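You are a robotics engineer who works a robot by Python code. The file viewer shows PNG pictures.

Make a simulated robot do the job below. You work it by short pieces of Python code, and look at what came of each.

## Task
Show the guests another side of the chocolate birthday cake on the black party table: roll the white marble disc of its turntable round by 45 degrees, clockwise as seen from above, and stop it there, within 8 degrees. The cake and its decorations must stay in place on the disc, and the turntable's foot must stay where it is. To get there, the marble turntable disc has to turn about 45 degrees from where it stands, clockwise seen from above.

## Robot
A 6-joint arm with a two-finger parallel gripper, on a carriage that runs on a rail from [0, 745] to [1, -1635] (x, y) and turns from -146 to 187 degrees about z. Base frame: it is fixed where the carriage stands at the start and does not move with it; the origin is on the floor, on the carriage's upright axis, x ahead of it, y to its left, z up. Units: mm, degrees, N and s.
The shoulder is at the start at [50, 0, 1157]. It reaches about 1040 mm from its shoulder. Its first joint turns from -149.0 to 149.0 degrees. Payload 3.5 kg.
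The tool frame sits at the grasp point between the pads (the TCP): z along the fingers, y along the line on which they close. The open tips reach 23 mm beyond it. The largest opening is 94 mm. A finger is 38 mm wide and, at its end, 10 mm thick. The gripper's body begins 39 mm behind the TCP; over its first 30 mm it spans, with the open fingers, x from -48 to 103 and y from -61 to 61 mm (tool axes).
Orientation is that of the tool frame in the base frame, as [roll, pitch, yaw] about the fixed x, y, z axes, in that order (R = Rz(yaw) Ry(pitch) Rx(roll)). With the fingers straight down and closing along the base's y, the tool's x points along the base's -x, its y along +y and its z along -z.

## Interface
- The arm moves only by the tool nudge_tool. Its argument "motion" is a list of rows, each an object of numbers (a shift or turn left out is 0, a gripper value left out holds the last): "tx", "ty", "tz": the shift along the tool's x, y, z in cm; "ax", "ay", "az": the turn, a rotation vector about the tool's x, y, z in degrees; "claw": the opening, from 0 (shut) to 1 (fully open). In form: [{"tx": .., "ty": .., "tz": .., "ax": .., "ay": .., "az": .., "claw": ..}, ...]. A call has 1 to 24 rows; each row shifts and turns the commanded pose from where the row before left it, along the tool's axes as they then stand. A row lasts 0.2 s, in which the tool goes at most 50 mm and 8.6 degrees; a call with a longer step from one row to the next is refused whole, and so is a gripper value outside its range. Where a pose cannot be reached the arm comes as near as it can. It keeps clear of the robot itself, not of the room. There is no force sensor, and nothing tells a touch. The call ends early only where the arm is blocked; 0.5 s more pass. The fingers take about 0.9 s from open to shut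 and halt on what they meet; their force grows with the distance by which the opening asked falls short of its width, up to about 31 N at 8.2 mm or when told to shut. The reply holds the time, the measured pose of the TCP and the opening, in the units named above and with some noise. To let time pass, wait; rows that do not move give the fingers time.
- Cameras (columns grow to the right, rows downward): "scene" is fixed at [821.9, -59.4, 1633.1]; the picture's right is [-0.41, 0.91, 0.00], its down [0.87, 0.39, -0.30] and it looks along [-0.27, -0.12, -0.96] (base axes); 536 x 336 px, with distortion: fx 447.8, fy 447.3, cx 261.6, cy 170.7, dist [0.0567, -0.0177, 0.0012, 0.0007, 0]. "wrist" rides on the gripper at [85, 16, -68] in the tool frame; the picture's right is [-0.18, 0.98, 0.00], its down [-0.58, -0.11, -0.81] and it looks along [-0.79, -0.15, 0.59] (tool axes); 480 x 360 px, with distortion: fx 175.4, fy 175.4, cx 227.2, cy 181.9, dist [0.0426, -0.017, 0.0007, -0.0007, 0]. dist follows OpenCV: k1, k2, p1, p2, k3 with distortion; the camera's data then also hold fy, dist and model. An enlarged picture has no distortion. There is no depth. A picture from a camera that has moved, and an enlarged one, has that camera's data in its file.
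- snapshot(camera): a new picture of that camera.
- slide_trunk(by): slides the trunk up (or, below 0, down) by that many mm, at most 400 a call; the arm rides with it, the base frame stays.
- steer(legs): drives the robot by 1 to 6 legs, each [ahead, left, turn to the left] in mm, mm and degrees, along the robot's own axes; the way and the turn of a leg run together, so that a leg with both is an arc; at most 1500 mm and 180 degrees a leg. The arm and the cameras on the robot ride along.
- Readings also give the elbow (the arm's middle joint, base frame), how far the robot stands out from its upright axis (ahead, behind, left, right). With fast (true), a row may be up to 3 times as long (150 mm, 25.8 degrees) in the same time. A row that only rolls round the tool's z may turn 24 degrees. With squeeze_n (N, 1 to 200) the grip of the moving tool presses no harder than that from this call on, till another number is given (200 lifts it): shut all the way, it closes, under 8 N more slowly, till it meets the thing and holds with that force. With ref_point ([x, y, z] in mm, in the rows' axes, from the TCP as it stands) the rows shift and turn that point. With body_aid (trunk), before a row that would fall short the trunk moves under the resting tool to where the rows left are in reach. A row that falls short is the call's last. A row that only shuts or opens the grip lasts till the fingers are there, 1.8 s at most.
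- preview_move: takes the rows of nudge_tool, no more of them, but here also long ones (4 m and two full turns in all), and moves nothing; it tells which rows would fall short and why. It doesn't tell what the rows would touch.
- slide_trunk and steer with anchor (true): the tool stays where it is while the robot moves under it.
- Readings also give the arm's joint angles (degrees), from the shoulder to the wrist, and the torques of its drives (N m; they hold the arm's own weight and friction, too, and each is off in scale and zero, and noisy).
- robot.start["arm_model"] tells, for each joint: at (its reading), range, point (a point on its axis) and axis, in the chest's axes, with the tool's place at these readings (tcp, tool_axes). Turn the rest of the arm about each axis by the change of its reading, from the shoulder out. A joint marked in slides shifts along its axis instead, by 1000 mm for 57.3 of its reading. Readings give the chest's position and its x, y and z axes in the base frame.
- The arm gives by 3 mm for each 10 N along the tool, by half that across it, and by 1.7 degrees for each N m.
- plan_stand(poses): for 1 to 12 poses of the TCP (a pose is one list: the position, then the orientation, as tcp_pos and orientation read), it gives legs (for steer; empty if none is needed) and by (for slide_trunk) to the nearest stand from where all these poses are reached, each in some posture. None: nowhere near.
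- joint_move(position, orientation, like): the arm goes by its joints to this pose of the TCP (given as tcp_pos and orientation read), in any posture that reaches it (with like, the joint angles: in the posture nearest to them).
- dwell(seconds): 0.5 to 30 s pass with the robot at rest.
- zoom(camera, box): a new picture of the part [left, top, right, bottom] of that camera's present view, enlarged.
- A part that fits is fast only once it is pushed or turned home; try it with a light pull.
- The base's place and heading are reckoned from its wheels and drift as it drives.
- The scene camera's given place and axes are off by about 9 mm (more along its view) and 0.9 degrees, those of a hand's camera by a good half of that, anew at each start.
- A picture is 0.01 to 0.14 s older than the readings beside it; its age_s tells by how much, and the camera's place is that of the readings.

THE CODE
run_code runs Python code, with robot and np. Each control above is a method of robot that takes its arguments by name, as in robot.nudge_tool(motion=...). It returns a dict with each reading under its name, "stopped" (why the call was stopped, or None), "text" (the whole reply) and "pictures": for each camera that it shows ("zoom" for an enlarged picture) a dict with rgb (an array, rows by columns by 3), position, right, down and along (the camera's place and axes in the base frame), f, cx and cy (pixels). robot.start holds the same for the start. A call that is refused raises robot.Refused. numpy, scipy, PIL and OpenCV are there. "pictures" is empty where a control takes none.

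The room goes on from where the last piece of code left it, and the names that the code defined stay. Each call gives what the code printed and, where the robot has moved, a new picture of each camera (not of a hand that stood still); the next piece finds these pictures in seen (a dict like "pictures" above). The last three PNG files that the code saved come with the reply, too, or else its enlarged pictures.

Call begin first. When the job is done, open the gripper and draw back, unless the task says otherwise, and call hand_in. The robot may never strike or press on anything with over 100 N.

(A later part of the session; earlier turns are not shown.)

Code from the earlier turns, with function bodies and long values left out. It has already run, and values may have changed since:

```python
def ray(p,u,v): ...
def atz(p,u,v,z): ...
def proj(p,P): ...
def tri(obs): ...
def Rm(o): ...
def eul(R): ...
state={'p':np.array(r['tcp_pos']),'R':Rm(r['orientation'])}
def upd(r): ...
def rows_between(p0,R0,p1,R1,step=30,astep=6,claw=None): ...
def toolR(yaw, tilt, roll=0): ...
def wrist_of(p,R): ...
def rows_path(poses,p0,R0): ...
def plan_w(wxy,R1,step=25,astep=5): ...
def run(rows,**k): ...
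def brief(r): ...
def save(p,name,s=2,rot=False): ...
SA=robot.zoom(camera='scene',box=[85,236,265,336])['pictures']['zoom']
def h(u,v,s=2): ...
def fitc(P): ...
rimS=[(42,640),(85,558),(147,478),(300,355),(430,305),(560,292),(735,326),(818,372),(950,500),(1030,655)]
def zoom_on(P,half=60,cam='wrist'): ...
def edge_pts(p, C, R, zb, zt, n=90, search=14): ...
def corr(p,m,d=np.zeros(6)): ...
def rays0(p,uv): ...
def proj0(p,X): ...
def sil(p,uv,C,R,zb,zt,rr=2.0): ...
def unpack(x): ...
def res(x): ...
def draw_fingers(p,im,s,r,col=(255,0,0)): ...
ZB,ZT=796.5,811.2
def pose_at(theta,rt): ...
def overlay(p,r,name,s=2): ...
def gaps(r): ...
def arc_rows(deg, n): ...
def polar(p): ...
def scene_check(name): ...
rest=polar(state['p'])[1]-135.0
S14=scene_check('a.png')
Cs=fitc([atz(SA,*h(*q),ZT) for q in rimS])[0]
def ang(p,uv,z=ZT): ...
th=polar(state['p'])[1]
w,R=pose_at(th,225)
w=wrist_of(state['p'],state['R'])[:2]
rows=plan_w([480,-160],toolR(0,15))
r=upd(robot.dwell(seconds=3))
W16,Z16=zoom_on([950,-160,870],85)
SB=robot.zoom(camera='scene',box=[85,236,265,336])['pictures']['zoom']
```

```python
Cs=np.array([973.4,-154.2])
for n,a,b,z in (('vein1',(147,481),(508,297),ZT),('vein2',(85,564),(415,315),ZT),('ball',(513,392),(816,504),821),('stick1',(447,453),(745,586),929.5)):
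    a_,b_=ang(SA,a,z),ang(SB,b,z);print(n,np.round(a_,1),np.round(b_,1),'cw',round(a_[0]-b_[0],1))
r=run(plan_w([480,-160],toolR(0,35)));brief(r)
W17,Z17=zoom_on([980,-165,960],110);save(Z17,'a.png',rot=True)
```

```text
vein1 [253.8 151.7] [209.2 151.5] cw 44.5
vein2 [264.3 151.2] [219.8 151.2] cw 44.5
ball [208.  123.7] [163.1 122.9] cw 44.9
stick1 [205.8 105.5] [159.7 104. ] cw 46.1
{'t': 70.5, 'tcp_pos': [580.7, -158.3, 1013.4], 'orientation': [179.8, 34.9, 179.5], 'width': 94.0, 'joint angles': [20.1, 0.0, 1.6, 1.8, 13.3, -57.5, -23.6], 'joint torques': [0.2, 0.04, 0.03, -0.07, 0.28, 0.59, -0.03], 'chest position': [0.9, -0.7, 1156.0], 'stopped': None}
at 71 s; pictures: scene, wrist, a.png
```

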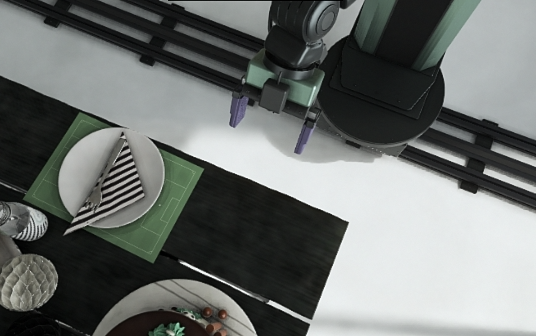

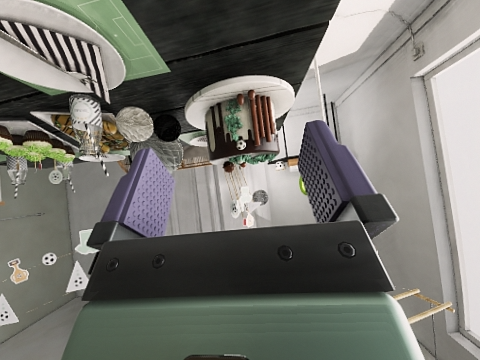

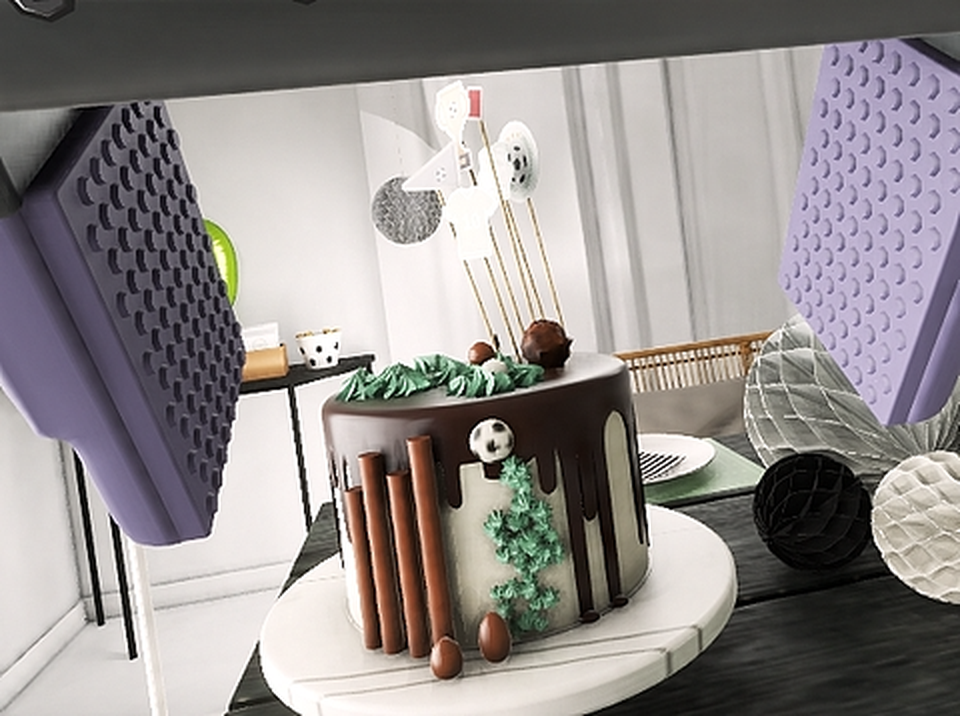

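Request:
hand_in()

```text
Handed in.
```

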